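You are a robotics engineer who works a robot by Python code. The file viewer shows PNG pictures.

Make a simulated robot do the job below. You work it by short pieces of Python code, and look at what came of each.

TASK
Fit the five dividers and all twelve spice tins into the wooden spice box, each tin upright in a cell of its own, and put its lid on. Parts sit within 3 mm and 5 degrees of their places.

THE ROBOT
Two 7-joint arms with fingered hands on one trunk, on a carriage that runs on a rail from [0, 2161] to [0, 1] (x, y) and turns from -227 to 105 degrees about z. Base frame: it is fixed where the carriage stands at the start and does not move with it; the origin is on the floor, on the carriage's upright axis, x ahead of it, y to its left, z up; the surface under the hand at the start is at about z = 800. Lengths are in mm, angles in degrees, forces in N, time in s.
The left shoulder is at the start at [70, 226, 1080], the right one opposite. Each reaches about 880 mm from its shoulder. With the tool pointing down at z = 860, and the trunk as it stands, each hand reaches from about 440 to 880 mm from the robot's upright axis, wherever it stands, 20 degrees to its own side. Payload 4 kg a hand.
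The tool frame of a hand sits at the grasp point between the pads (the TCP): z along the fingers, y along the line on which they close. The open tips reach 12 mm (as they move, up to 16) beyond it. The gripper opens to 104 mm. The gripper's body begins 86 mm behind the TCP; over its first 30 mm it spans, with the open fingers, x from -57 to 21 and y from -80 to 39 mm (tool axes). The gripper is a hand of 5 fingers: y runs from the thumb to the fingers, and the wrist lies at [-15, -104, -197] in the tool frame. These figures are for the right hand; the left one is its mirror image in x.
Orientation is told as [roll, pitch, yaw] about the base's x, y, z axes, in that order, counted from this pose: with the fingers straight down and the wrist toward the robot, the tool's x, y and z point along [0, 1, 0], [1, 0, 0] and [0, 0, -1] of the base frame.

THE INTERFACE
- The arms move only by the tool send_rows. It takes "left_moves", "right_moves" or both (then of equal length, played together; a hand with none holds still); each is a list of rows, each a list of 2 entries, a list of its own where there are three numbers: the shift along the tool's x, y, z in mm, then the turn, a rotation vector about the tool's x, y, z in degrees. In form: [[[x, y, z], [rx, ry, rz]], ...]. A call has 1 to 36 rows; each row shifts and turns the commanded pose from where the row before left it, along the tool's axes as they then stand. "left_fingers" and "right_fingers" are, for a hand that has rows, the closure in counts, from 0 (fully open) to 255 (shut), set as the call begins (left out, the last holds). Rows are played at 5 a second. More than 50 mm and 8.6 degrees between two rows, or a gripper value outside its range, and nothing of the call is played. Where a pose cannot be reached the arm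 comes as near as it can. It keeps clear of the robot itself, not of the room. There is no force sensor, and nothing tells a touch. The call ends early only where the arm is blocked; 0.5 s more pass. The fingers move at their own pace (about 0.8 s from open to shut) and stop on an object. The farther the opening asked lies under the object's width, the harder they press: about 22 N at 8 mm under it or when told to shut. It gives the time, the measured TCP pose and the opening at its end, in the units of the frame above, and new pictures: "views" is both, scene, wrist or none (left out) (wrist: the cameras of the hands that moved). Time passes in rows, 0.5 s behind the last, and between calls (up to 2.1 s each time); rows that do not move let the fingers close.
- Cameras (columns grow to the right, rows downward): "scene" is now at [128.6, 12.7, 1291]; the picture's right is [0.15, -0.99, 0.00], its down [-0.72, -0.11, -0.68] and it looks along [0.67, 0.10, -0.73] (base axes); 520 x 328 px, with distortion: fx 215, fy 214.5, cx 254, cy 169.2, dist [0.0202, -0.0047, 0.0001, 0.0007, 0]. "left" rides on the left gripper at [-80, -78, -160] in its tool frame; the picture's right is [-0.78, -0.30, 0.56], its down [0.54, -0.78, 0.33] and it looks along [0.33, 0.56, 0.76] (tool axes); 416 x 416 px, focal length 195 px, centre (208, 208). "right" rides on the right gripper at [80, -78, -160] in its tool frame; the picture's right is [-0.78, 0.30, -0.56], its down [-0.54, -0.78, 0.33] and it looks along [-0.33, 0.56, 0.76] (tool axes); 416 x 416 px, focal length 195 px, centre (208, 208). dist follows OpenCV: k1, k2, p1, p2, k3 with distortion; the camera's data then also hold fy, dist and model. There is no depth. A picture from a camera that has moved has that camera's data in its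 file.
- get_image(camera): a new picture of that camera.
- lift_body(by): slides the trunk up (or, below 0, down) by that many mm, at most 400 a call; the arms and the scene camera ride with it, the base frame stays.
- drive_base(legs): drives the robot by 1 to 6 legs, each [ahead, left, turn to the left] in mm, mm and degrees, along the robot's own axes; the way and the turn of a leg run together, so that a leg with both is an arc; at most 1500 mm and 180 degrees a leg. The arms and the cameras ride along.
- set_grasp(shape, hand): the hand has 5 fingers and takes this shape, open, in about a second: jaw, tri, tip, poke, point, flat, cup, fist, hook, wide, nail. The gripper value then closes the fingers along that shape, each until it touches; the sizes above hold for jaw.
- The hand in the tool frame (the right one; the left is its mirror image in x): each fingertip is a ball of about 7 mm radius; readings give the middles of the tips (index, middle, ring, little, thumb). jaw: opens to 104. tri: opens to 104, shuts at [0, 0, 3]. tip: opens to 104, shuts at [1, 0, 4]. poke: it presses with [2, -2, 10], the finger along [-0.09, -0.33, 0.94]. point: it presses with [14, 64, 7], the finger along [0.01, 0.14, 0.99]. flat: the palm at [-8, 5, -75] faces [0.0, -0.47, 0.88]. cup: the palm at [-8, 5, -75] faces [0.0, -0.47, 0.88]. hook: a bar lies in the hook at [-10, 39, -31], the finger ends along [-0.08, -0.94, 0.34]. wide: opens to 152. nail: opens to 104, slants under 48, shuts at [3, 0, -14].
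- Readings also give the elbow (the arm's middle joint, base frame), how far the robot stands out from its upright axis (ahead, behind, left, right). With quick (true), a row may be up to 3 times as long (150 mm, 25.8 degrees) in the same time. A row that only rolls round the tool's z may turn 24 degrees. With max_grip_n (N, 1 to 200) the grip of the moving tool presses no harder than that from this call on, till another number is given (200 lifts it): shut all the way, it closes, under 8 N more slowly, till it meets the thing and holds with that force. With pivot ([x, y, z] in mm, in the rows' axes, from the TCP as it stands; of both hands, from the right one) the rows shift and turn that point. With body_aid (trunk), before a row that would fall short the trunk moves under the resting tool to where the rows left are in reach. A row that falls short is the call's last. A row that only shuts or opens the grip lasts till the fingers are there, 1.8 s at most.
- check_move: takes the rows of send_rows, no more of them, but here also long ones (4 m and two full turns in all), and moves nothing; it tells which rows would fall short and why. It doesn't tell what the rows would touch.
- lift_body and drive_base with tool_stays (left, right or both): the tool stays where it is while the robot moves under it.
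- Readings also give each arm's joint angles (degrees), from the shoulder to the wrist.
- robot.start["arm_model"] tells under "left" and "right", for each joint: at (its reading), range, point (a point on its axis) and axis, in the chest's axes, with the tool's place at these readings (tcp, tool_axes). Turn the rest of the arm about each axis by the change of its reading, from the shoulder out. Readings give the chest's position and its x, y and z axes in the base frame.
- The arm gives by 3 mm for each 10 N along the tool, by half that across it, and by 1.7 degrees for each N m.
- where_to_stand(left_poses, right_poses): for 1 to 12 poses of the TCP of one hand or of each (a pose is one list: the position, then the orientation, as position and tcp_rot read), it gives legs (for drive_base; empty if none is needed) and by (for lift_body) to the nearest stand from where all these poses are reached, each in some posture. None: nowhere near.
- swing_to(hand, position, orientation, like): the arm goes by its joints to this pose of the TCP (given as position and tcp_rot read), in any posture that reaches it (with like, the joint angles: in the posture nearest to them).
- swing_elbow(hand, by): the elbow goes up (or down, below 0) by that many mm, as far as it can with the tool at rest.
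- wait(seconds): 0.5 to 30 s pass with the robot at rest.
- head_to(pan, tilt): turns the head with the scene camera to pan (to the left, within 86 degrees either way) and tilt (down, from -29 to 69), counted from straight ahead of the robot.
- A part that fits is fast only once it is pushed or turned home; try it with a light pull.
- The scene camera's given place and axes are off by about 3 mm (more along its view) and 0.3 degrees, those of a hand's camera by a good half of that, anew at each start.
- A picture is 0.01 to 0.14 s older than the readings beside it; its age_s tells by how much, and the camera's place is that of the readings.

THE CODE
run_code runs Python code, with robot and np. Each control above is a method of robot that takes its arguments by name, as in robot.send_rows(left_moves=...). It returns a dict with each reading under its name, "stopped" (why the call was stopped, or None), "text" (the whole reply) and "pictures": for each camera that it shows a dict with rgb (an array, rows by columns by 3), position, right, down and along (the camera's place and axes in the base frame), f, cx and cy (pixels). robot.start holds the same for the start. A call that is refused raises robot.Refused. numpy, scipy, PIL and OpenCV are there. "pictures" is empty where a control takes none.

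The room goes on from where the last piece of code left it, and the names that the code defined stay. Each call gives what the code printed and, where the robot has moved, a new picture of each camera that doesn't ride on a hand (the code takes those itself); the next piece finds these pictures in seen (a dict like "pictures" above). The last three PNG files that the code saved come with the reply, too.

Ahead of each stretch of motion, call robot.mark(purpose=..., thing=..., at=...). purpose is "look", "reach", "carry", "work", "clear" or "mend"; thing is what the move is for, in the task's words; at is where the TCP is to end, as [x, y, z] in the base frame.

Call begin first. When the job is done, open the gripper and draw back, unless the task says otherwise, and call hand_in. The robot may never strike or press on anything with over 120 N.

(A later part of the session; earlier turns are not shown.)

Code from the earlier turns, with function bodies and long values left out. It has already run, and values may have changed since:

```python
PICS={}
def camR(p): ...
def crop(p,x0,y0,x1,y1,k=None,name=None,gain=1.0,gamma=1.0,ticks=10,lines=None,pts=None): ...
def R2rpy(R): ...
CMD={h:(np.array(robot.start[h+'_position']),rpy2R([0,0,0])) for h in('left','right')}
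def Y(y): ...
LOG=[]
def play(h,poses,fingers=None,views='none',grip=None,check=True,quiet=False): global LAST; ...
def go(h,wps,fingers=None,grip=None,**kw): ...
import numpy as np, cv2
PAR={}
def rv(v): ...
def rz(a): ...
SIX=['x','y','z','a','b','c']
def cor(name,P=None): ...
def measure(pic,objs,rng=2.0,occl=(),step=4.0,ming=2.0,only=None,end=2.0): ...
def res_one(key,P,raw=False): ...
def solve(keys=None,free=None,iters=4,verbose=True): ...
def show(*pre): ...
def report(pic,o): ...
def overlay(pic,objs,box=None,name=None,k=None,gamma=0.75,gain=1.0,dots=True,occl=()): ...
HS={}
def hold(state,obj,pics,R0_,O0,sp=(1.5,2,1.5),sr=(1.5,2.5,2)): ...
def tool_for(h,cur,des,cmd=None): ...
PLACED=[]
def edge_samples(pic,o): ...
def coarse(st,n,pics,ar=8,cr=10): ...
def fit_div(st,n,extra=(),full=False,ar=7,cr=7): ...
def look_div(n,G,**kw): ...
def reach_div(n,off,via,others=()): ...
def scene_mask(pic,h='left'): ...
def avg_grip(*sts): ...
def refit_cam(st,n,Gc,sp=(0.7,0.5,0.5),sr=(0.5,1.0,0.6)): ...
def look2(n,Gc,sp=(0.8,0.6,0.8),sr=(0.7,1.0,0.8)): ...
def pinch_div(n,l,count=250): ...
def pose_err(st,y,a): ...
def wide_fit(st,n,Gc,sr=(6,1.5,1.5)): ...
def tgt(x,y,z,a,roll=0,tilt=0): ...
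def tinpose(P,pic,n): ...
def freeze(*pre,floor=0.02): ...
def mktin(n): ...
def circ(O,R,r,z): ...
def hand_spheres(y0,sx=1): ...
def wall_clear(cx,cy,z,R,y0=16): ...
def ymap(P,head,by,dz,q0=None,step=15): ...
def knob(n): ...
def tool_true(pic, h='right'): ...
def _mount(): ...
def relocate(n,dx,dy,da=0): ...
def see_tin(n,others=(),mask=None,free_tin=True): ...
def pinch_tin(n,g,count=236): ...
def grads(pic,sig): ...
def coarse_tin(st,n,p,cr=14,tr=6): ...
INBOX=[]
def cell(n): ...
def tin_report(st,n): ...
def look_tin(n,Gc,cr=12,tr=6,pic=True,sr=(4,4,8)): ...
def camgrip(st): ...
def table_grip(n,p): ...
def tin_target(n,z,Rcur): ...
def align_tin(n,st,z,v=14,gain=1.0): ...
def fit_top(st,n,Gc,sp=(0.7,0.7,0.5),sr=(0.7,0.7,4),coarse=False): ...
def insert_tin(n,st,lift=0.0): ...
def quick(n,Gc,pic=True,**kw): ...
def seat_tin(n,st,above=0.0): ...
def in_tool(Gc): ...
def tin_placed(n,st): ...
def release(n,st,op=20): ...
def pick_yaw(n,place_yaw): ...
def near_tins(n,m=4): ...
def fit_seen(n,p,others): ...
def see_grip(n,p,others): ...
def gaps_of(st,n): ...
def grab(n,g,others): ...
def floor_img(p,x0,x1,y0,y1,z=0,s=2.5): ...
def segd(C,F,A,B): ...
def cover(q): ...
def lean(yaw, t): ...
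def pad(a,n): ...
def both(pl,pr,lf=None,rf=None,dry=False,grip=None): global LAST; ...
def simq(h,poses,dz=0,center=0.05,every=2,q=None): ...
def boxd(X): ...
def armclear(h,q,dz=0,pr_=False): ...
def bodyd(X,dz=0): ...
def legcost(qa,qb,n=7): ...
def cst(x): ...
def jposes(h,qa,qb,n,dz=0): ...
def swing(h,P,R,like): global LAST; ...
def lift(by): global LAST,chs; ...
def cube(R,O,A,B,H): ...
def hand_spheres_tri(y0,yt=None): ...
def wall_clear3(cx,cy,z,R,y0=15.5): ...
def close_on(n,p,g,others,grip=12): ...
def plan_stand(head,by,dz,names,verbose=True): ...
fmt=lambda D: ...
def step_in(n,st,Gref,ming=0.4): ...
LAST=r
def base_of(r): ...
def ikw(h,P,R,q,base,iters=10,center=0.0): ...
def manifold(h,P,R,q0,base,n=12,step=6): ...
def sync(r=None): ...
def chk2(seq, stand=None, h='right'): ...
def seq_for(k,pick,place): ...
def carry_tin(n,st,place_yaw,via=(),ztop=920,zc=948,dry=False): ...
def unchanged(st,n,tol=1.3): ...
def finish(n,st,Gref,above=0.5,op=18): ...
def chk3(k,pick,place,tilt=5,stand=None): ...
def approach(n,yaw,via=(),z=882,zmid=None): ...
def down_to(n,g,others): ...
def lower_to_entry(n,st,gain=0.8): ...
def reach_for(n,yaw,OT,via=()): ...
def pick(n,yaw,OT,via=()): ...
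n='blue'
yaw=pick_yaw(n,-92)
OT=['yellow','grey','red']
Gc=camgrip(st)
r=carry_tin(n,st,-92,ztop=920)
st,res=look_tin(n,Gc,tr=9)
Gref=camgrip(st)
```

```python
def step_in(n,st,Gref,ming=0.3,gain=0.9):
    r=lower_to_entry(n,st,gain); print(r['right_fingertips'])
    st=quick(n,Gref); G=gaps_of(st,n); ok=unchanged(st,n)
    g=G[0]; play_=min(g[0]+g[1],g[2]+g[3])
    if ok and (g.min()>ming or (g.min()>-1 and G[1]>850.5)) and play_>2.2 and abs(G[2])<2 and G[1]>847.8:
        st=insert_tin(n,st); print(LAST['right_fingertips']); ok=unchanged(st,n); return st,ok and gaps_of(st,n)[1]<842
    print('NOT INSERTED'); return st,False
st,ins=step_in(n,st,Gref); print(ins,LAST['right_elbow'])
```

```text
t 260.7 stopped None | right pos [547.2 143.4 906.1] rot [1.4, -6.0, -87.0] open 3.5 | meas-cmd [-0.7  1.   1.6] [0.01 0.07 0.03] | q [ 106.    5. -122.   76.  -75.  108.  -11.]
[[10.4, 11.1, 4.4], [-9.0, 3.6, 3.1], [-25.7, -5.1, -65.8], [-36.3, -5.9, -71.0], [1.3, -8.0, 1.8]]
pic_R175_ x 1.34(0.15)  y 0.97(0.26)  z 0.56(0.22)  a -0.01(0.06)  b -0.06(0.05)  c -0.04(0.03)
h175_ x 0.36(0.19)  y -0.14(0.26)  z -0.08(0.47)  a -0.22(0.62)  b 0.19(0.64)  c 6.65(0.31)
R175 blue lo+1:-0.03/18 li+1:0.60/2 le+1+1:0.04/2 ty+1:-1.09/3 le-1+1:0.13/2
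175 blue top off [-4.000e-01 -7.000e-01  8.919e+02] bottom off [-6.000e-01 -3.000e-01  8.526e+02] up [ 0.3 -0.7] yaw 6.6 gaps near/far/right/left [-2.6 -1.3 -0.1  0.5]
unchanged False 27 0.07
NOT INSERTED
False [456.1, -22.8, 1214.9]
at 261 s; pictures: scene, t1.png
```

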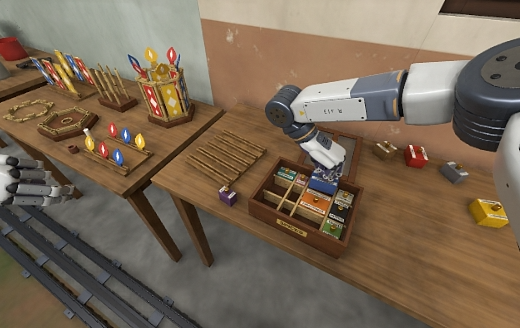

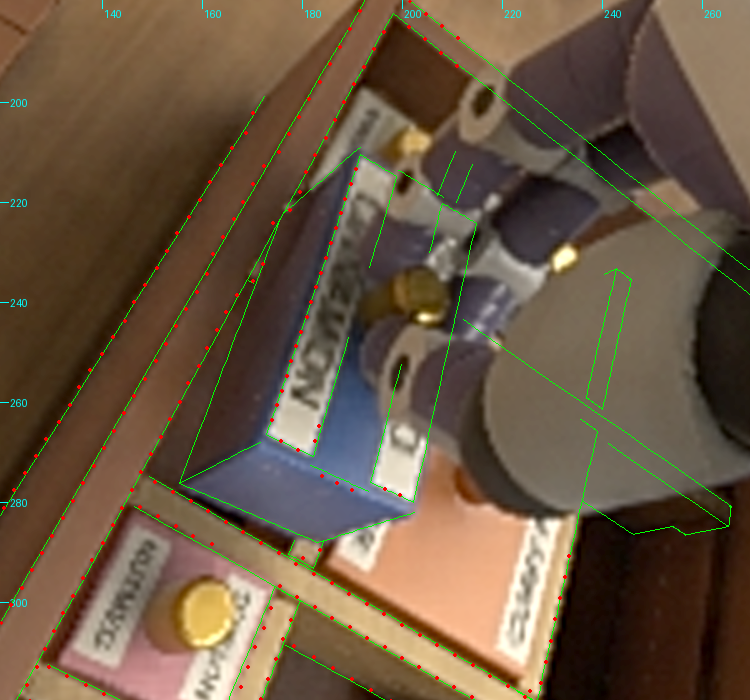

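```python
Gref=camgrip(st)
st,ins=step_in(n,st,Gref,gain=0.5); print(ins)
```

```text
t 261.8 stopped None | right pos [547.9 143.3 904.1] rot [1.5, -6.2, -93.3] open 3.5 | meas-cmd [-1.   0.1  1. ] [0.18 0.05 0.35] | q [ 104.    4. -122.   72.  -72.  110.   -8.]
[[10.4, 11.1, 4.4], [-9.0, 3.6, 3.1], [-25.7, -5.1, -65.8], [-36.3, -5.9, -71.0], [1.3, -8.0, 1.8]]
pic_R176_ x 2.97(0.15)  y 1.17(0.28)  z 1.71(0.26)  a -0.02(0.06)  b 0.05(0.05)  c -0.05(0.04)
h176_ x 0.01(0.20)  y -0.10(0.24)  z -0.04(0.47)  a -0.20(0.62)  b 0.03(0.63)  c 0.09(0.30)
R176 blue lo+1:-0.05/18 li+1:0.52/2 le+1+1:0.00/2 ty+1:-0.87/3 le-1+1:0.08/2
176 blue top off [ 5.000e-01 -5.000e-01  8.896e+02] bottom off [ 5.000e-01 -3.000e-01  8.503e+02] up [-0.  -0.2] yaw 0.5 gaps near/far/right/left [2.2 1.2 1.5 2.1]
unchanged True 27 0.07
t 262.9 stopped None | right pos [547.  142.1 892.3] rot [1.5, -6.1, -94.0] open 3.0 | meas-cmd [-1.4 -1.4  0.8] [0.28 0.04 0.18] | q [ 103.    4. -122.   72.  -73.  109.   -7.]
pic_R177_ x 2.35(0.14)  y 1.67(0.26)  z 0.84(0.26)  a -0.06(0.06)  b -0.02(0.05)  c -0.08(0.04)
h177_ x -0.03(0.20)  y 0.31(0.24)  z -0.10(0.47)  a -0.24(0.63)  b 0.00(0.63)  c 0.16(0.30)
R177 blue lo+1:-0.03/18 li+1:0.67/2 le+1+1:0.00/2 ty+1:-0.79/3 le-1+1:0.07/2
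177 blue top off [-0.000e+00 -6.000e-01  8.776e+02] bottom off [ 0.000e+00 -6.000e-01  8.384e+02] up [-0.1  0. ] yaw -0.1 gaps near/far/right/left [2.  1.9 1.3 2.6]
[[10.4, 11.1, 4.4], [-9.0, 3.6, 3.1], [-25.7, -5.1, -65.8], [-36.3, -5.9, -71.0], [1.3, -8.0, 1.8]]
unchanged True 27 0.07
True
at 263 s; pictures: scene, t2.png, t0.png
```

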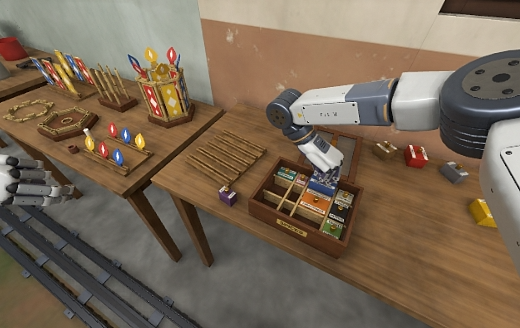

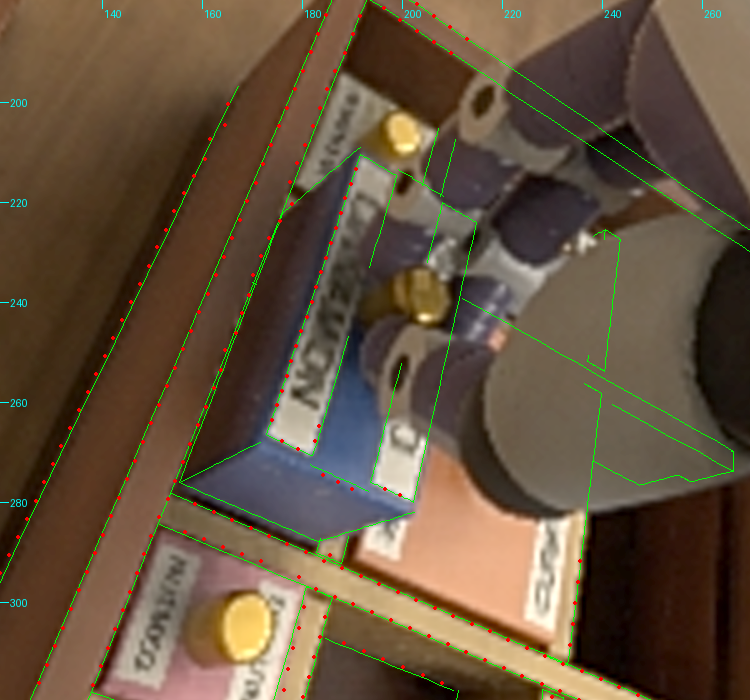

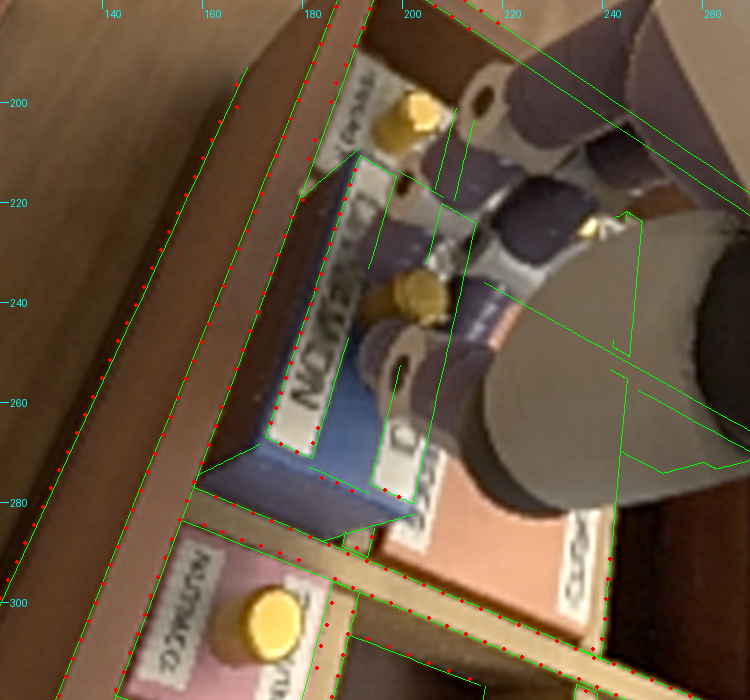

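```python
st,done=finish(n,st,Gref,above=0.0,op=18)
for k,a,b in[('grey',-3,-45),('grey',-15,-57),('yellow',-4,-20),('yellow',-14,-30),('red',8,-95),('red',-17,60),('red',-27,50),('purple',27,-55)]: print(k,a,b,chk3(k,a,b,6))
```

```text
t 264.1 stopped None | right pos [547.8 142.4 864.9] rot [1.5, -6.1, -94.0] open 3.0 | meas-cmd [-0.6 -1.6  1. ] [0.28 0.04 0.18] | q [ 100.    3. -123.   70.  -74.  107.   -7.]
[[10.4, 11.1, 4.4], [-9.0, 3.6, 3.1], [-25.7, -5.1, -65.8], [-36.3, -5.9, -71.0], [1.3, -8.0, 1.8]]
pic_R178_ x 2.50(0.11)  y 0.25(0.22)  z -0.12(0.24)  a -0.01(0.06)  b 0.12(0.05)  c -0.14(0.04)
h178_ x 0.43(0.35)  y 0.09(0.24)  z -0.10(0.47)  a -0.12(0.67)  b 0.11(0.68)  c 0.42(0.49)
R178 blue li+1:0.02/2 le+1+1:-0.01/2 ty+1:-1.12/3 le-1+1:0.05/2
178 blue top off [ 1.200e+00 -5.000e-01  8.506e+02] bottom off [ 1.000e+00 -4.000e-01  8.114e+02] up [ 0.2 -0.2] yaw 0.1 gaps near/far/right/left [3.  0.9 1.6 2.3]
unchanged True 9 0.05
t 265.7 stopped None | right pos [548.4 142.8 867. ] rot [1.8, -6.1, -94.0] open 20.3 | meas-cmd [-0.  -1.2  3.1] [ 0.26 -0.26  0.21] | q [ 100.    3. -123.   71.  -74.  107.   -6.]
[[8.2, 15.6, 4.3], [-9.1, 16.5, 4.5], [-25.2, -6.5, -56.7], [-35.7, -7.7, -61.3], [0.2, -19.0, 2.9]]
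grey -3 -45 ok
grey -15 -57 ok
yellow -4 -20 ok
yellow -14 -30 ok
red 8 -95 ok
red -17 60 ok
red -27 50 ok
purple 27 -55 ok
at 266 s; pictures: scene, t1.png, a.png
```

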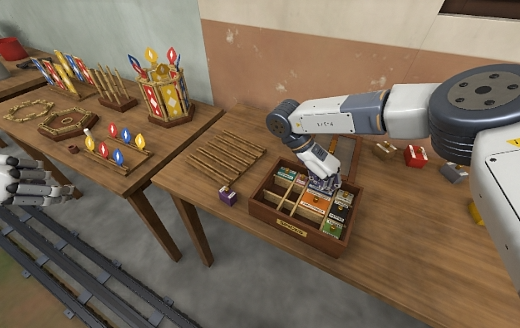

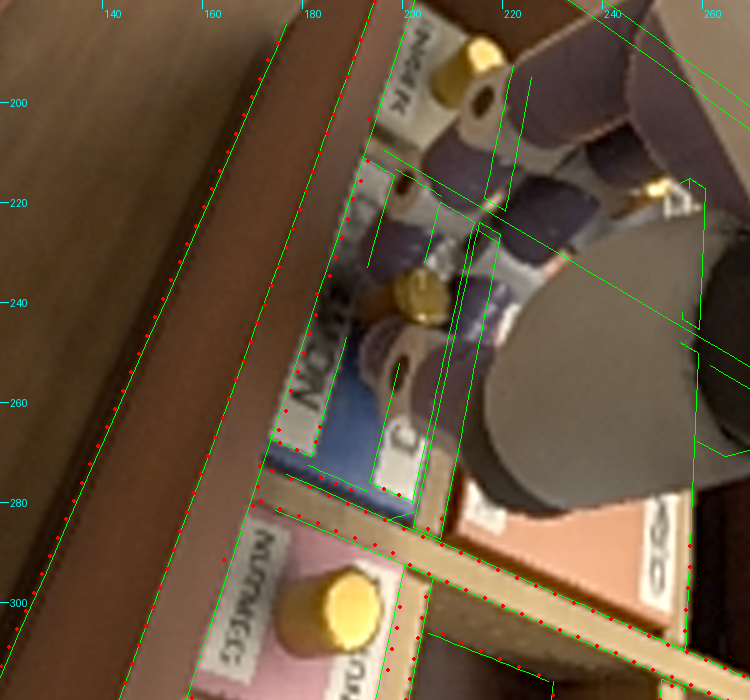

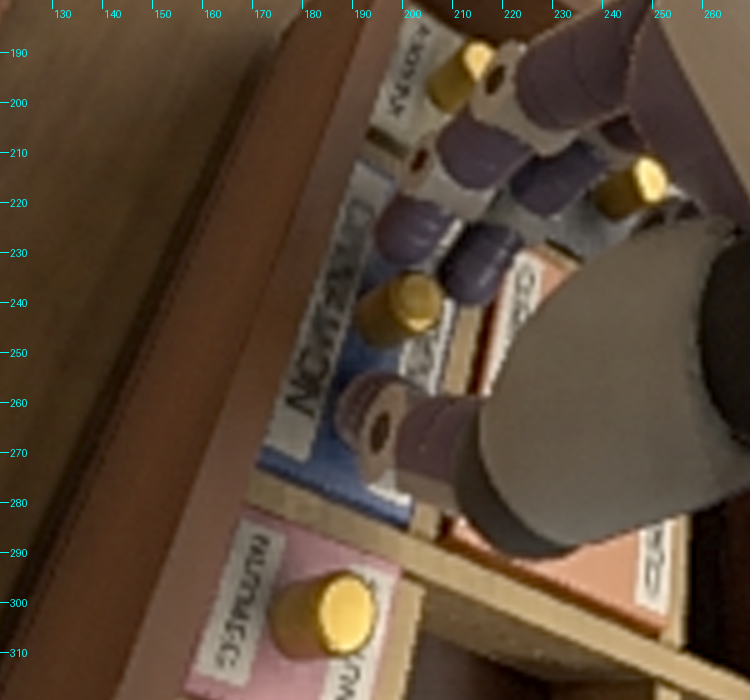

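```python
def carry_tin(n,st,place_yaw,via=(),ztop=920,zc=948,pretilt=5):
    R,O=HS[st](PAR); Pc,Rc=CMD['right']; y0=(R2rpy(Rc)[2]+250)%360-250
    Rt,Ot=tin_target(n,ztop,rz(place_yaw-y0)@R)
    a=np.degrees(np.arctan2(*(Rt@R.T)[1::-1,0])); dy=place_yaw-y0; a=(a-dy+180)%360-180+dy
    Pt,Rtt=tool_true('R'+st); D=rz(a); Rd=D@Rc@rv([-pretilt,0,0]); Pd=Ot-Rd@np.array([0.5,2.3,13.3]); print('place pose',Pd.round(1),R2rpy(Rd).round(1),'turn',round(a))
    robot.mark(purpose='carry',thing=n+' spice tin',at=[float(Pd[0]),float(Pd[1]),864.])
    P1=np.r_[Pc[:2],920]; P2=np.r_[Pd[:2],max(zc-4,Pd[2]+6)]
    mids=[(np.r_[(P1+(P2-P1)*f)[:2],zc],rz(a*fa)@Rc@rv([-pretilt*fa,0,0])) for f,fa in((0.25,0.3),(0.6,0.7))] if not via else [(np.array(w[:3],float),Y(w[3])) for w in via]
    u=P2-mids[-1][0]; u[2]=0; L=np.linalg.norm(u); u/=L
    wps=[(np.r_[Pc[:2],Pc[2]+18],Rc),(P1,Rc)]+mids+[(np.r_[(P2-u*min(30,L/2))[:2],zc],Rd),(P2,Rd),(Pd,Rd)]
    return go('right',wps,v=[12,30]+[40]*len(mids)+[40,20,14],w=7.8)
n='grey'; yaw=pick_yaw(n,-55); print(yaw); OT=['yellow','red','brown']
st,p,g=pick(n,yaw,OT)
```

```text
-13.216762900268357
t 269.1 stopped None | right pos [ 836.8 -210.3  882.9] rot [0.0, -0.1, -13.1] open 19.7 | meas-cmd [1.4 1.3 0.9] [-0.02 -0.1   0.12] | q [ 100.   53. -119.   58. -101.   46. -132.]
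R180 knob base in tool [-2.26 -1.19 44.12]
grey_ x 835.20(0.16)  y -211.42(0.15)  a 39.15(0.47)  A 58.30(0.48)  B 28.50(1.22)
pic_R180_ x 0.06(0.25)  y 0.84(0.22)  z 0.54(0.12)  a 0.02(0.05)  b 0.02(0.06)  c 0.12(0.02)
R180 grey lo+1:-0.24/3 li+1:0.28/3 le+1+1:-0.45/1 le+1-1:-0.08/1 ty+1:-0.38/7 by+1:0.33/10 v+1+1:0.35/2 le-1+1:1.13/1 ty-1:-0.08/1 v-1+1:-0.27/2
t 270.2 stopped None | right pos [ 832.5 -212.2  852.2] rot [0.0, 0.0, -13.1] open 27.2 | meas-cmd [-0.4  1.3  0. ] [0.   0.   0.12] | q [  96.   52. -121.   57. -101.   43. -130.]
R181 knob base in tool [-0.3   2.24 13.66]
grey_ x 835.44(0.16)  y -212.13(0.13)  a 39.29(0.44)  A 58.30(0.48)  B 28.50(1.22)
pic_R181_ x -0.67(0.21)  y 1.00(0.20)  z -0.13(0.12)  a 0.16(0.06)  b -0.06(0.06)  c 0.08(0.02)
R181 grey lo+1:-0.31/3 li+1:0.28/3 le+1+1:-0.01/1 ty+1:0.08/5 by+1:-0.07/11 v+1+1:0.01/3 ty-1:-0.10/1
there True 27
t 271.1 stopped None | right pos [ 833.9 -213.6  854.2] rot [0.0, -0.1, -13.1] open 7.7 | meas-cmd [0.3 0.6 1.7] [-0.02 -0.1   0.12] | q [  96.   52. -121.   57. -101.   43. -130.]
[[8.5, 9.9, 4.6], [-8.8, 8.6, 4.7], [-25.2, -6.5, -56.7], [-35.7, -7.7, -61.3], [-0.4, -13.4, 2.7]]
h182_ x -0.05(0.11)  y -0.06(0.22)  z 0.07(0.28)  a 0.21(0.53)  b 0.59(0.50)  c -0.81(0.58)
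in tool [array([ 0.2,  0.8, 13.8]), array([0.9, 0.6])]
at 271 s; pictures: scene, c.png, b.png, a.png
```

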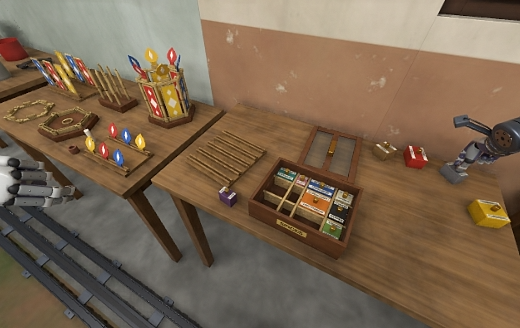

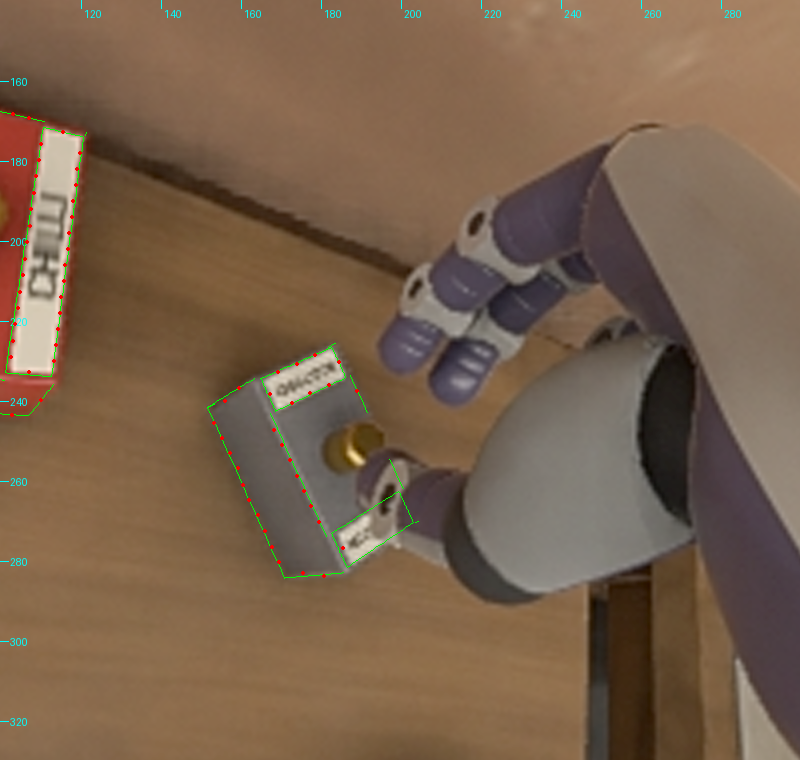

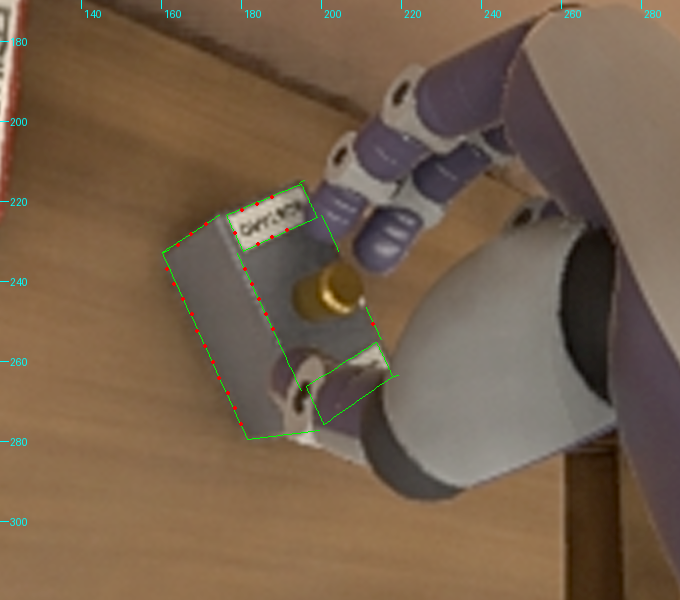

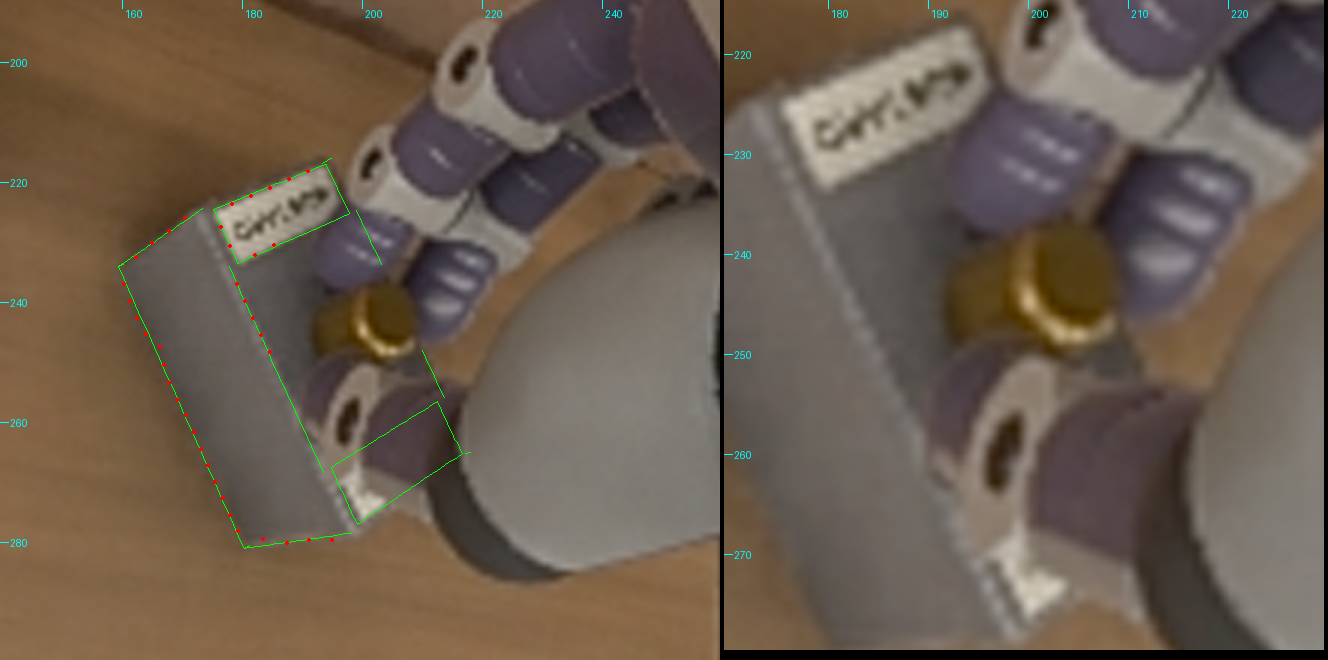

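```python
Gc=camgrip(st); r=carry_tin(n,st,-55,ztop=908); print(r['right_fingertips'],r['right_elbow'])
st,res=look_tin(n,Gc,tr=9); Gref=camgrip(st); print(in_tool(Gref))
```

```text
place pose [492.9 202.5 921. ] [  0.   -5.  -53.2] turn -40
t 275.8 stopped None | right pos [492.1 203.2 920.5] rot [0.1, -5.2, -53.1] open 2.1 | meas-cmd [-0.8  0.7 -0.5] [-0.1  -0.2   0.13] | q [ 107.    1. -114.   91.  -89.  106.  -24.]
[[9.6, 9.0, 3.9], [-8.9, 3.7, 2.8], [-24.8, -4.4, -65.0], [-36.5, -4.6, -69.7], [0.1, -9.3, 2.0]] [447.8, -6.9, 1226.1]
coarse [59.3  3.   3.   6.   0.   0. ]
h183_ x 0.41(0.11)  y 0.52(0.30)  z 0.45(0.53)  a 3.27(0.41)  b 4.40(0.43)  c 5.28(0.54)
pic_R183_ x 1.30(0.31)  y 1.68(0.17)  z -0.08(0.15)  a -0.05(0.05)  b 0.11(0.07)  c -0.08(0.03)
R183 grey lo+1:-0.23/5 li+1:0.31/3 le+1+1:-0.15/2 ty+1:-0.38/5 by+1:0.08/16 v+1+1:-0.11/5 v-1+1:0.07/5
183 grey top off [ -1.    4.2 906.8] bottom off [ -2.6   3.6 867.6] up [2.3 0.8] yaw 5.0 gaps near/far/right/left [-1.8  3.3  3.  -4.2]
(array([ 0.82333117,  0.67620648, 13.30963567]), array([2.49496642, 5.84475768]))
at 276 s; pictures: scene, t0.png
```

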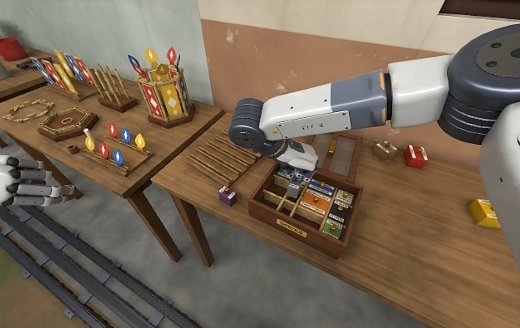

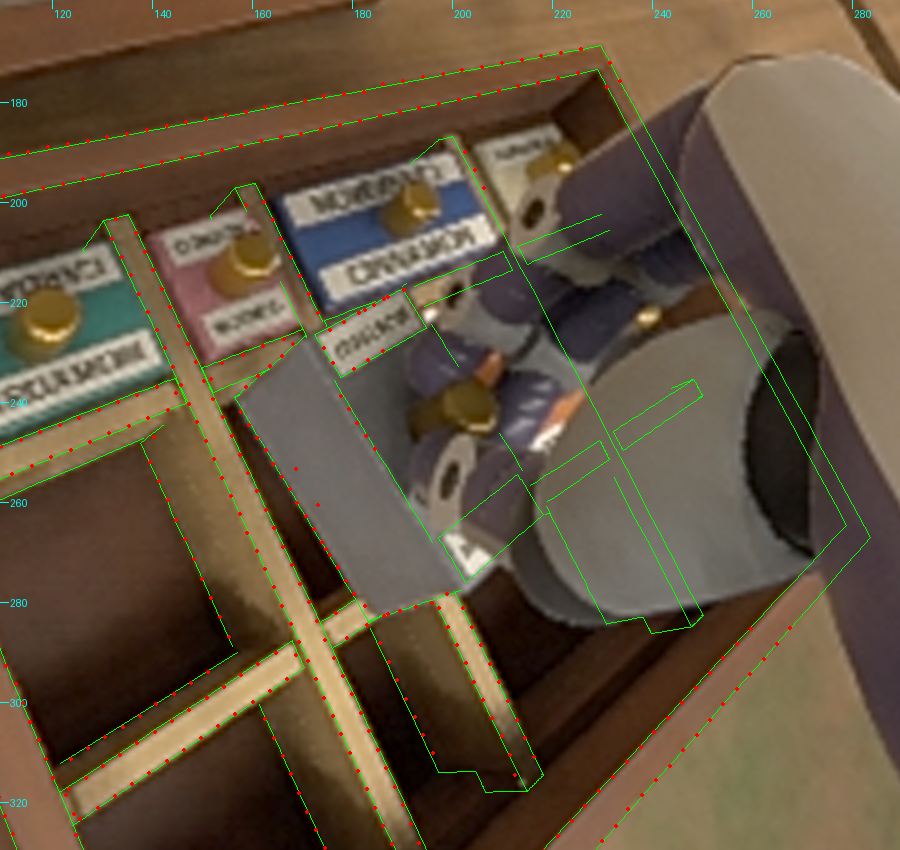

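```python
st,ins=step_in(n,st,Gref); print(ins,LAST['right_elbow'])
```

```text
t 277.1 stopped None | right pos [491.7 199.9 904.7] rot [2.2, -5.7, -58.0] open 2.1 | meas-cmd [-1.5  1.5  0.1] [ 0.05 -0.11  0.41] | q [ 106.    1. -115.   90.  -89.  106.  -18.]
[[9.6, 9.0, 3.9], [-8.9, 3.7, 2.8], [-24.8, -4.4, -65.0], [-36.5, -4.6, -69.7], [0.1, -9.3, 2.0]]
pic_R184_ x 1.28(0.28)  y 1.56(0.15)  z -0.46(0.14)  a -0.08(0.04)  b 0.08(0.07)  c -0.22(0.03)
h184_ x -0.03(0.12)  y 0.25(0.39)  z -0.17(0.46)  a -0.09(0.69)  b 0.02(0.65)  c -1.22(0.72)
R184 grey lo+1:-0.23/5 li+1:0.25/3 le+1+1:-0.05/2 ty+1:-0.26/5
184 grey top off [0.000e+00 2.000e-01 8.919e+02] bottom off [-1.000e-01  1.000e-01  8.527e+02] up [0.1 0.2] yaw -1.0 gaps near/far/right/left [1.5 1.7 1.5 1.3]
unchanged True 15 0.23
t 278.3 stopped None | right pos [492.8 201.2 899.5] rot [2.7, -5.9, -57.3] open 2.1 | meas-cmd [-0.5  3.   8.8] [ 0.15 -0.63  0.15] | q [ 105.    1. -116.   90.  -90.  105.  -18.]
pic_R185_ x 2.46(0.28)  y 2.13(0.13)  z 0.76(0.13)  a -0.07(0.04)  b 0.22(0.07)  c -0.18(0.03)
h185_ x 0.19(0.12)  y -0.09(0.38)  z 0.01(0.45)  a -0.33(0.64)  b 0.06(0.65)  c 3.76(0.72)
R185 grey lo+1:-0.34/5 li+1:0.34/4 le+1+1:0.05/2 le+1-1:-0.37/1 ty+1:-0.04/5
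185 grey top off [  1.2   1.6 884.8] bottom off [  1.2   1.4 845.6] up [-0.1  0.3] yaw 3.5 gaps near/far/right/left [ 2.3 -0.2  1.5 -1.2]
[[11.6, 7.8, 4.2], [-8.9, 3.7, 2.8], [-24.8, -4.4, -65.0], [-36.5, -4.6, -69.7], [-0.1, -9.7, 2.7]]
unchanged False 17 0.23
False [448.6, 2.2, 1212.0]
at 278 s; pictures: scene, t1.png, t2.png
```

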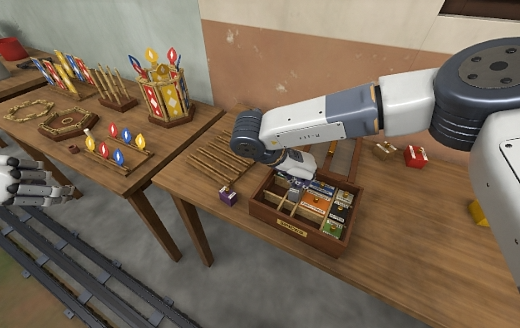

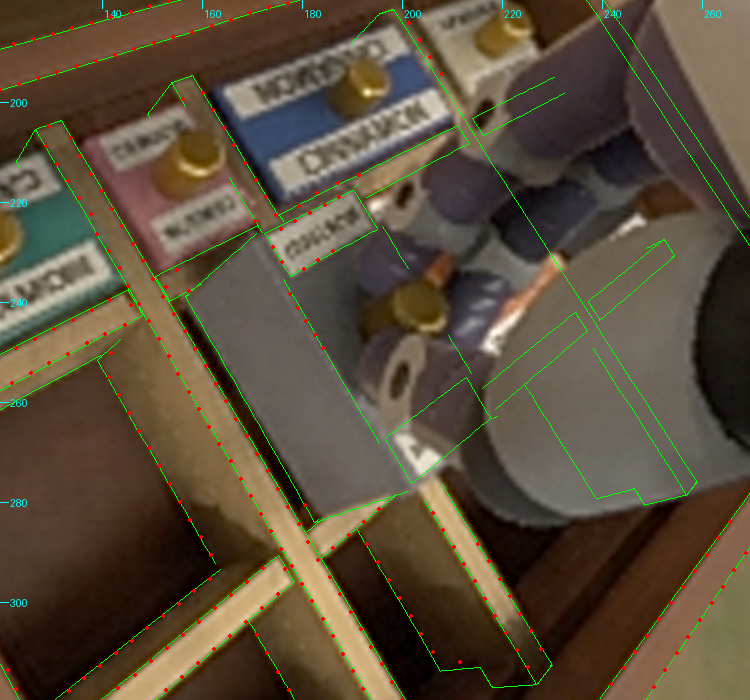

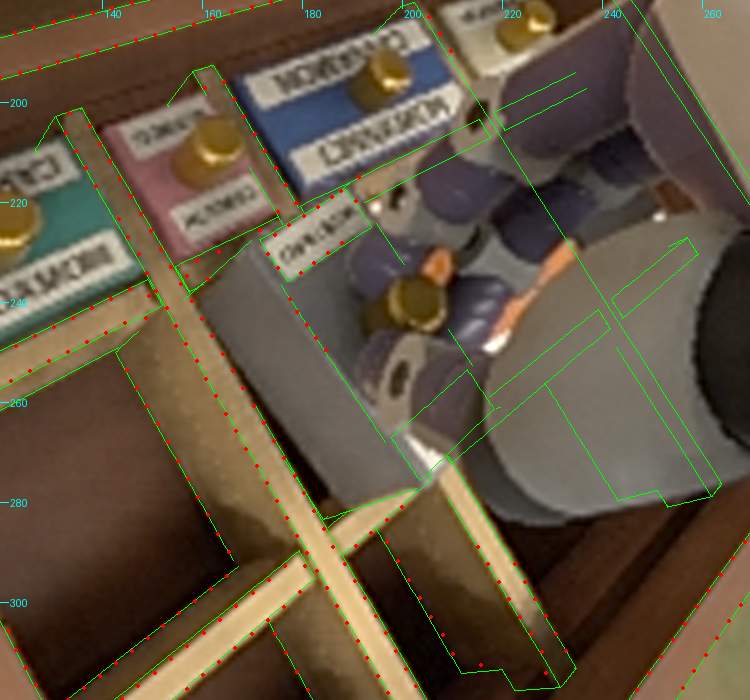

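```python
Pc,Rc=CMD['right']; Gref=camgrip(st)
robot.mark(purpose='mend',thing='grey spice tin',at=[float(Pc[0]),float(Pc[1]),864.])
r=go('right',[(Pc+[0,0,9],Rc),(Pc+[0,-0.8,14],rz(-2.5)@Rc)],v=[6,5]); print(r['right_fingertips'])
st,res=look_tin(n,Gref,cr=8,tr=3); Gref=camgrip(st); print(in_tool(Gref))
```

```text
t 279.5 stopped None | right pos [491.3 198.5 906.4] rot [2.0, -5.8, -59.5] open 2.0 | meas-cmd [-2.   1.1  1.7] [-0.14  0.01  0.38] | q [ 105.    1. -115.   90.  -88.  106.  -18.]
[[11.6, 7.8, 4.2], [-9.2, 4.7, 2.8], [-24.8, -4.4, -65.0], [-36.5, -4.6, -69.7], [-1.1, -8.6, 1.4]]
coarse [62.   0.   3.   6.   1.5 -1.5]
h186_ x 0.43(0.12)  y -1.47(0.40)  z 0.12(0.59)  a -1.39(0.41)  b 3.29(0.62)  c 4.39(0.55)
pic_R186_ x 1.12(0.28)  y 1.80(0.14)  z 0.68(0.14)  a -0.22(0.04)  b 0.15(0.07)  c -0.16(0.03)
R186 grey lo+1:-0.28/5 li+1:0.30/4 le+1+1:-0.21/2 le+1-1:0.09/1 ty+1:-0.39/4 by+1:0.05/16 v+1+1:-0.72/4 v-1+1:0.22/3
186 grey top off [-3.000e-01 -2.600e+00  8.923e+02] bottom off [ -2.8  -4.  853.1] up [3.6 2.1] yaw 5.6 gaps near/far/right/left [-2.2  3.4 -4.9  3.2]
(array([ 0.65124544,  2.10593287, 13.48202337]), array([6.32684466, 5.87277619]))
at 280 s; pictures: scene, t0.png
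```

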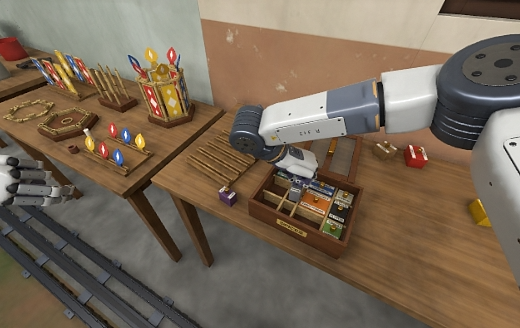

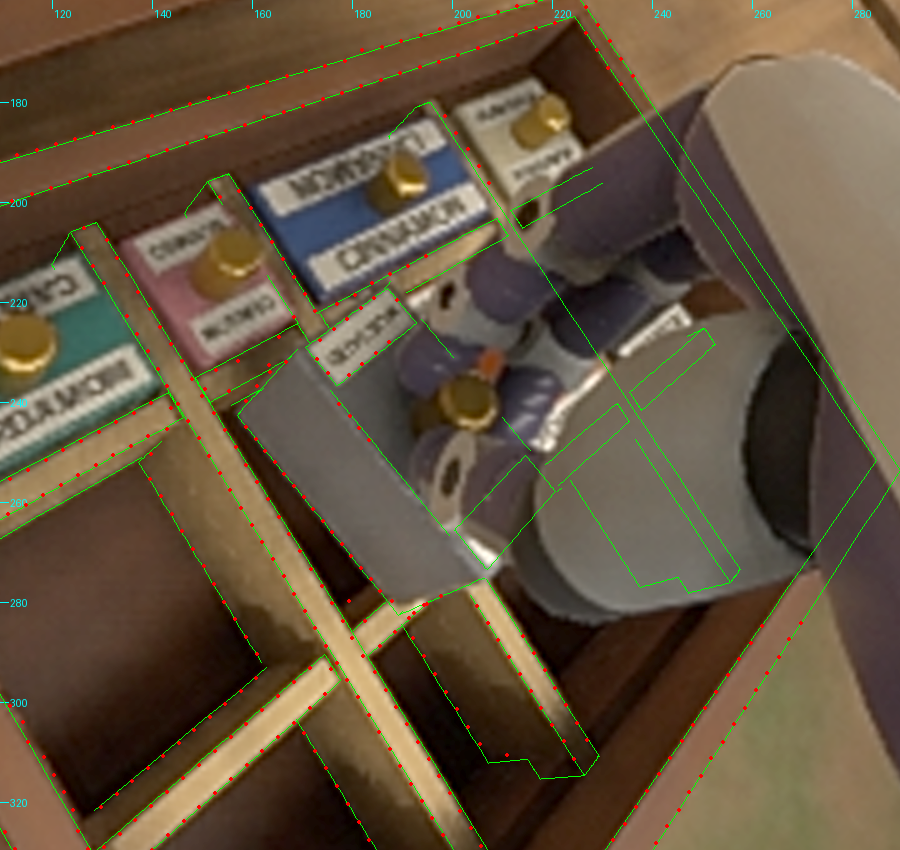

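```python
def insert_tin(n,st,zend=882.0):
    Gc=camgrip(st); cur=HS[st](PAR); z0=cur[1][2]
    T_=lambda z:tool_for('right',cur,(rz(np.degrees(np.arctan2(*(tin_target(n,z,cur[0])[0]@cur[0].T)[1::-1,0])))@cur[0],tin_target(n,z,cur[0])[1]+(cur[0][:,2]*[1,1,0])*PAR['t_h']*0.8))
    r=play('right',[T_(z0-1.5),T_((z0-1.5+zend)/2),T_(zend)])
    return quick(n,Gc)
def step_in(n,st,Gref,ming=0.3,gain=0.9):
    r=lower_to_entry(n,st,gain); print(r['right_fingertips'])
    st=quick(n,Gref); G=gaps_of(st,n); ok=unchanged(st,n)
    g=G[0]; play_=min(g[0]+g[1],g[2]+g[3])
    if ok and (g.min()>ming or (g.min()>-1 and G[1]>850.5)) and play_>2.2 and abs(G[2])<2 and G[1]>847.8:
        st=insert_tin(n,st); print(LAST['right_fingertips']); ok=unchanged(st,n); return st,ok and gaps_of(st,n)[1]<844.6
    print('NOT INSERTED'); return st,False
st,ins=step_in(n,st,Gref); print(ins)
```

```text
t 280.7 stopped None | right pos [492.6 199.7 904.4] rot [5.9, -5.6, -65.7] open 2.3 | meas-cmd [-0.6 -0.2  1.6] [0.18 0.03 0.23] | q [ 105.    0. -115.   89.  -87.  107.  -10.]
[[9.2, 10.2, 5.6], [-8.8, 4.2, 3.6], [-24.8, -4.4, -65.0], [-36.5, -4.6, -69.7], [1.2, -10.5, 2.6]]
pic_R187_ x 1.09(0.29)  y 2.91(0.15)  z 0.53(0.14)  a -0.08(0.04)  b 0.09(0.07)  c -0.01(0.03)
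h187_ x 0.38(0.13)  y 0.39(0.39)  z -0.20(0.47)  a 0.19(0.69)  b 0.31(0.68)  c -6.47(0.94)
R187 grey lo+1:-0.34/5 li+1:0.38/4 le+1+1:0.43/2 le+1-1:1.11/1 ty+1:0.15/5
187 grey top off [ 1.100e+00 -2.000e-01  8.903e+02] bottom off [7.00e-01 0.00e+00 8.51e+02] up [ 0.6 -0.3] yaw -6.4 gaps near/far/right/left [ 1.1 -0.2 -1.3 -1.3]
unchanged False 17 0.25
NOT INSERTED
False
at 281 s; pictures: scene, t1.png
```

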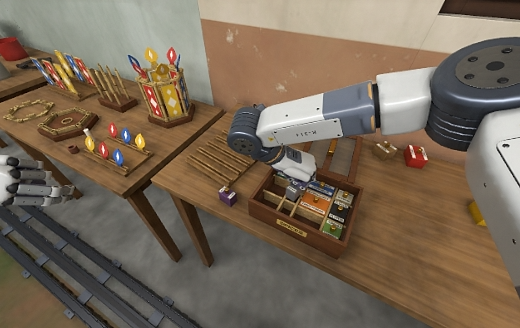

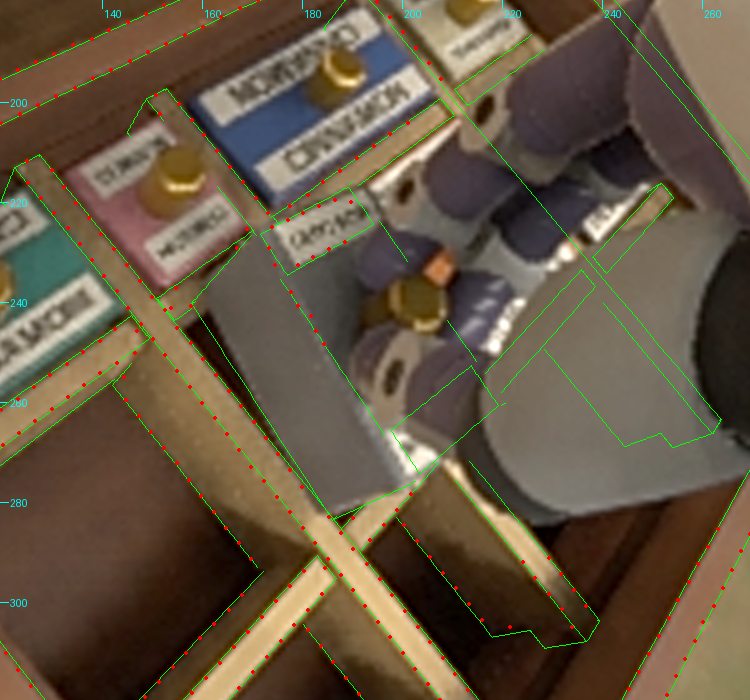

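```python
Gref=camgrip(st)
st,res=look_tin(n,Gref,cr=6,tr=3); Gref=camgrip(st); print(in_tool(Gref))
for l in LOG[-7:]: print(l[2]['t'],l[2]['right_opening'],l[2]['right_fingertips'][0],l[2]['right_fingertips'][1],l[2]['right_fingertips'][4])
```

```text
coarse [54.9  3.   0.  -2.   1.5  0. ]
h188_ x -0.80(0.13)  y 0.38(0.36)  z 0.52(0.50)  a 0.09(0.45)  b -2.90(0.58)  c -6.04(0.64)
pic_R188_ x 1.10(0.29)  y 2.89(0.15)  z 0.54(0.14)  a -0.07(0.04)  b 0.09(0.07)  c -0.01(0.03)
R188 grey lo+1:-0.18/5 li+1:0.53/3 le+1+1:-0.09/2 ty+1:-0.20/5 by+1:0.06/16 v+1+1:-0.26/5 v-1+1:0.11/5
188 grey top off [3.000e-01 3.000e-01 8.908e+02] bottom off [1.900e+00 2.000e-01 8.516e+02] up [-2.3  0.1] yaw -12.5 gaps near/far/right/left [ 1.4 -2.4 -3.8 -4.3]
(array([ 0.74356305,  1.2079899 , 13.07706304]), array([4.12038187, 4.57618402]))
270.2 27.2 [8.3, 20.3, 4.0] [-8.9, 19.8, 4.1] [-0.2, -20.4, 2.4]
271.1 7.7 [8.5, 9.9, 4.6] [-8.8, 8.6, 4.7] [-0.4, -13.4, 2.7]
275.8 2.1 [9.6, 9.0, 3.9] [-8.9, 3.7, 2.8] [0.1, -9.3, 2.0]
277.1 2.1 [9.6, 9.0, 3.9] [-8.9, 3.7, 2.8] [0.1, -9.3, 2.0]
278.3 2.1 [11.6, 7.8, 4.2] [-8.9, 3.7, 2.8] [-0.1, -9.7, 2.7]
279.5 2.0 [11.6, 7.8, 4.2] [-9.2, 4.7, 2.8] [-1.1, -8.6, 1.4]
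280.7 2.3 [9.2, 10.2, 5.6] [-8.8, 4.2, 3.6] [1.2, -10.5, 2.6]
at 281 s; pictures: t2.png
```

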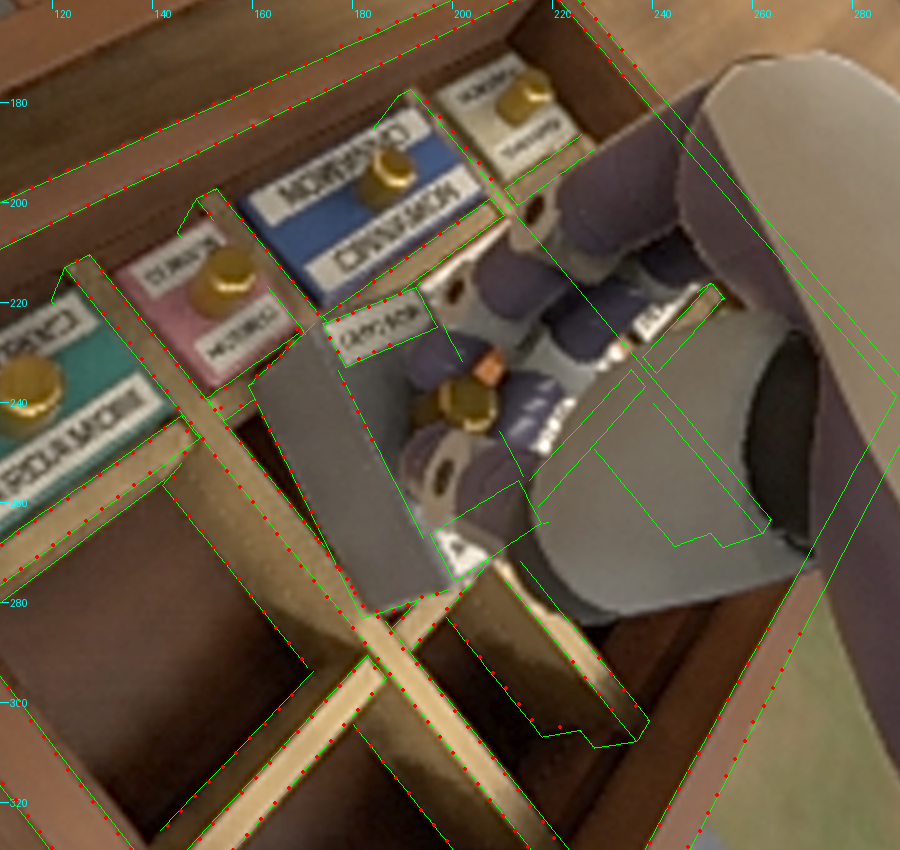

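```python
r=go('right',[align_tin(n,st,890.0,gain=0.8)],v=7,w=5,grip=15); print(r['right_fingertips'])
st,res=look_tin(n,Gref,cr=12,tr=3); Gref=camgrip(st); print(in_tool(Gref))
```

```text
t 281.9 stopped None | right pos [490.8 197.4 901.9] rot [4.0, -5.0, -53.0] open 3.0 | meas-cmd [-2.3 -1.8 -0.2] [-0.13  0.16  0.27] | q [ 106.    3. -116.   95.  -92.  103.  -19.]
[[9.2, 10.1, 4.7], [-8.0, 3.8, 3.0], [-24.8, -4.4, -65.0], [-36.5, -4.6, -69.7], [0.4, -10.6, 2.2]]
coarse [62.4  3.   0.  -2.   0.   0. ]
h189_ x 0.67(0.13)  y -0.04(0.34)  z -1.12(0.50)  a 6.82(0.45)  b 0.78(0.52)  c -0.61(0.55)
pic_R189_ x 1.13(0.28)  y 0.91(0.16)  z 0.06(0.13)  a -0.06(0.05)  b 0.19(0.07)  c -0.14(0.03)
R189 grey lo+1:-0.21/5 li+1:0.13/3 le+1+1:-0.15/2 ty+1:-0.58/5 by+1:-0.05/16 v+1+1:0.03/6 v-1+1:-0.08/6
189 grey top off [-2.000e-01 -1.200e+00  8.886e+02] bottom off [-5.000e-01  3.300e+00  8.496e+02] up [ 0.5 -6.5] yaw -0.7 gaps near/far/right/left [ 1.2  2.2  4.9 -1.6]
(array([ 1.15451593,  1.57181741, 14.25778587]), array([ 0.39035005, 10.30376453]))
at 282 s; pictures: scene, t0.png
```

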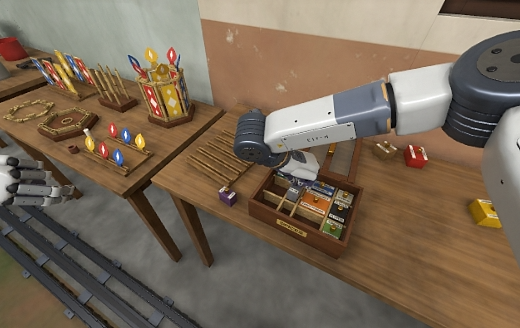

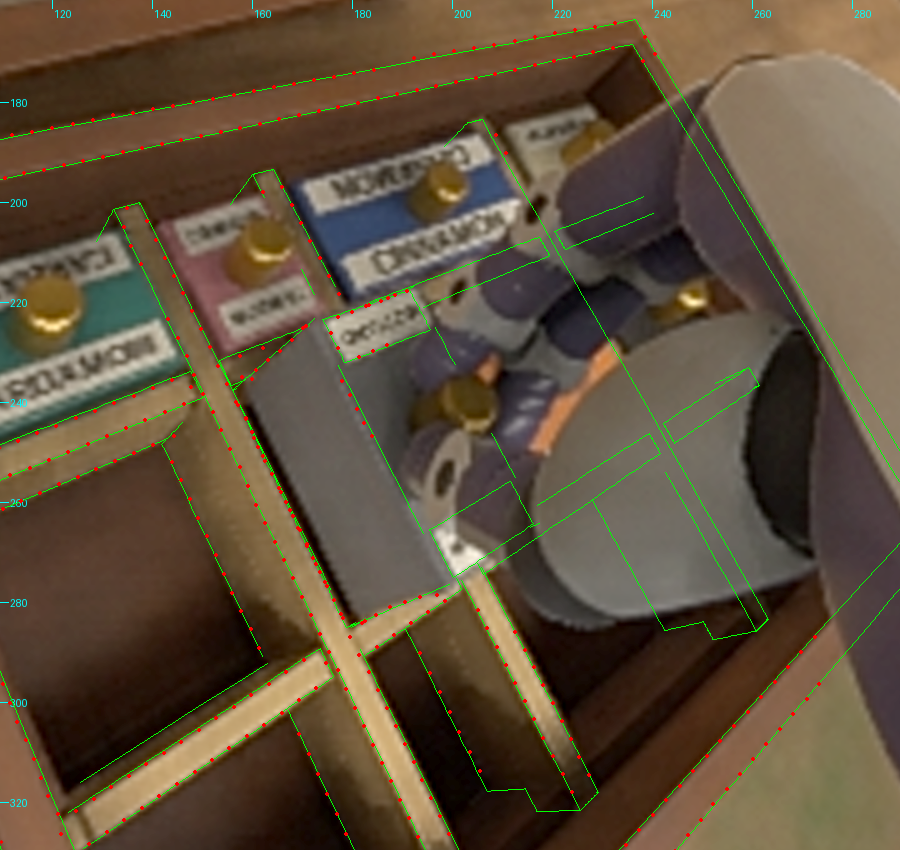

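```python
def refit_all(st,n,Gc,rngs=(1.5,1.2),sp=(1,1,0.7),sr=(1.5,1.5,5)):
    p='R'+st; q=cor(p);C=camR(q); hold(st,n,[p],C.T@Gc[0],q['position']+C.T@Gc[1],sp=sp,sr=sr)
    for k in SIX: PAR['h%s_%s'%(st,k)]=0.
    for rng in rngs:
        measure(p,[n],rng=rng,occl=['box']+PLACED+INBOX,ming=1.5,step=3,end=1.5); solve(keys=[(p,n)],free=lambda k:k.startswith('h'+st+'_'),verbose=False)
    show('h'+st+'_'); report(p,n); res=tin_report(st,n)
    overlay(p,[n,'box']+PLACED,box=(140,200,230,300),k=8,name='a.png',gain=1.3,occl=INBOX); return res
res=refit_all(st,n,camgrip('188'))
crop(PICS['R'+st],140,200,230,300,k=8,name='b.png',gamma=0.7)
```

```text
h189_ x 0.24(0.13)  y 0.31(0.29)  z 0.14(0.42)  a 1.66(0.41)  b -0.93(0.54)  c -0.43(0.56)
R189 grey lo+1:-0.20/5 li+1:0.41/3 le+1+1:-0.15/2 ty+1:-0.32/5 by+1:0.04/16 v+1+1:-0.15/5 v-1+1:0.07/5
189 grey top off [-6.000e-01 -9.000e-01  8.898e+02] bottom off [2.000e-01 1.000e-01 8.506e+02] up [-1.2 -1.4] yaw -0.6 gaps near/far/right/left [1.9 1.5 1.7 1.5]
at 282 s; pictures: a.png, b.png
```

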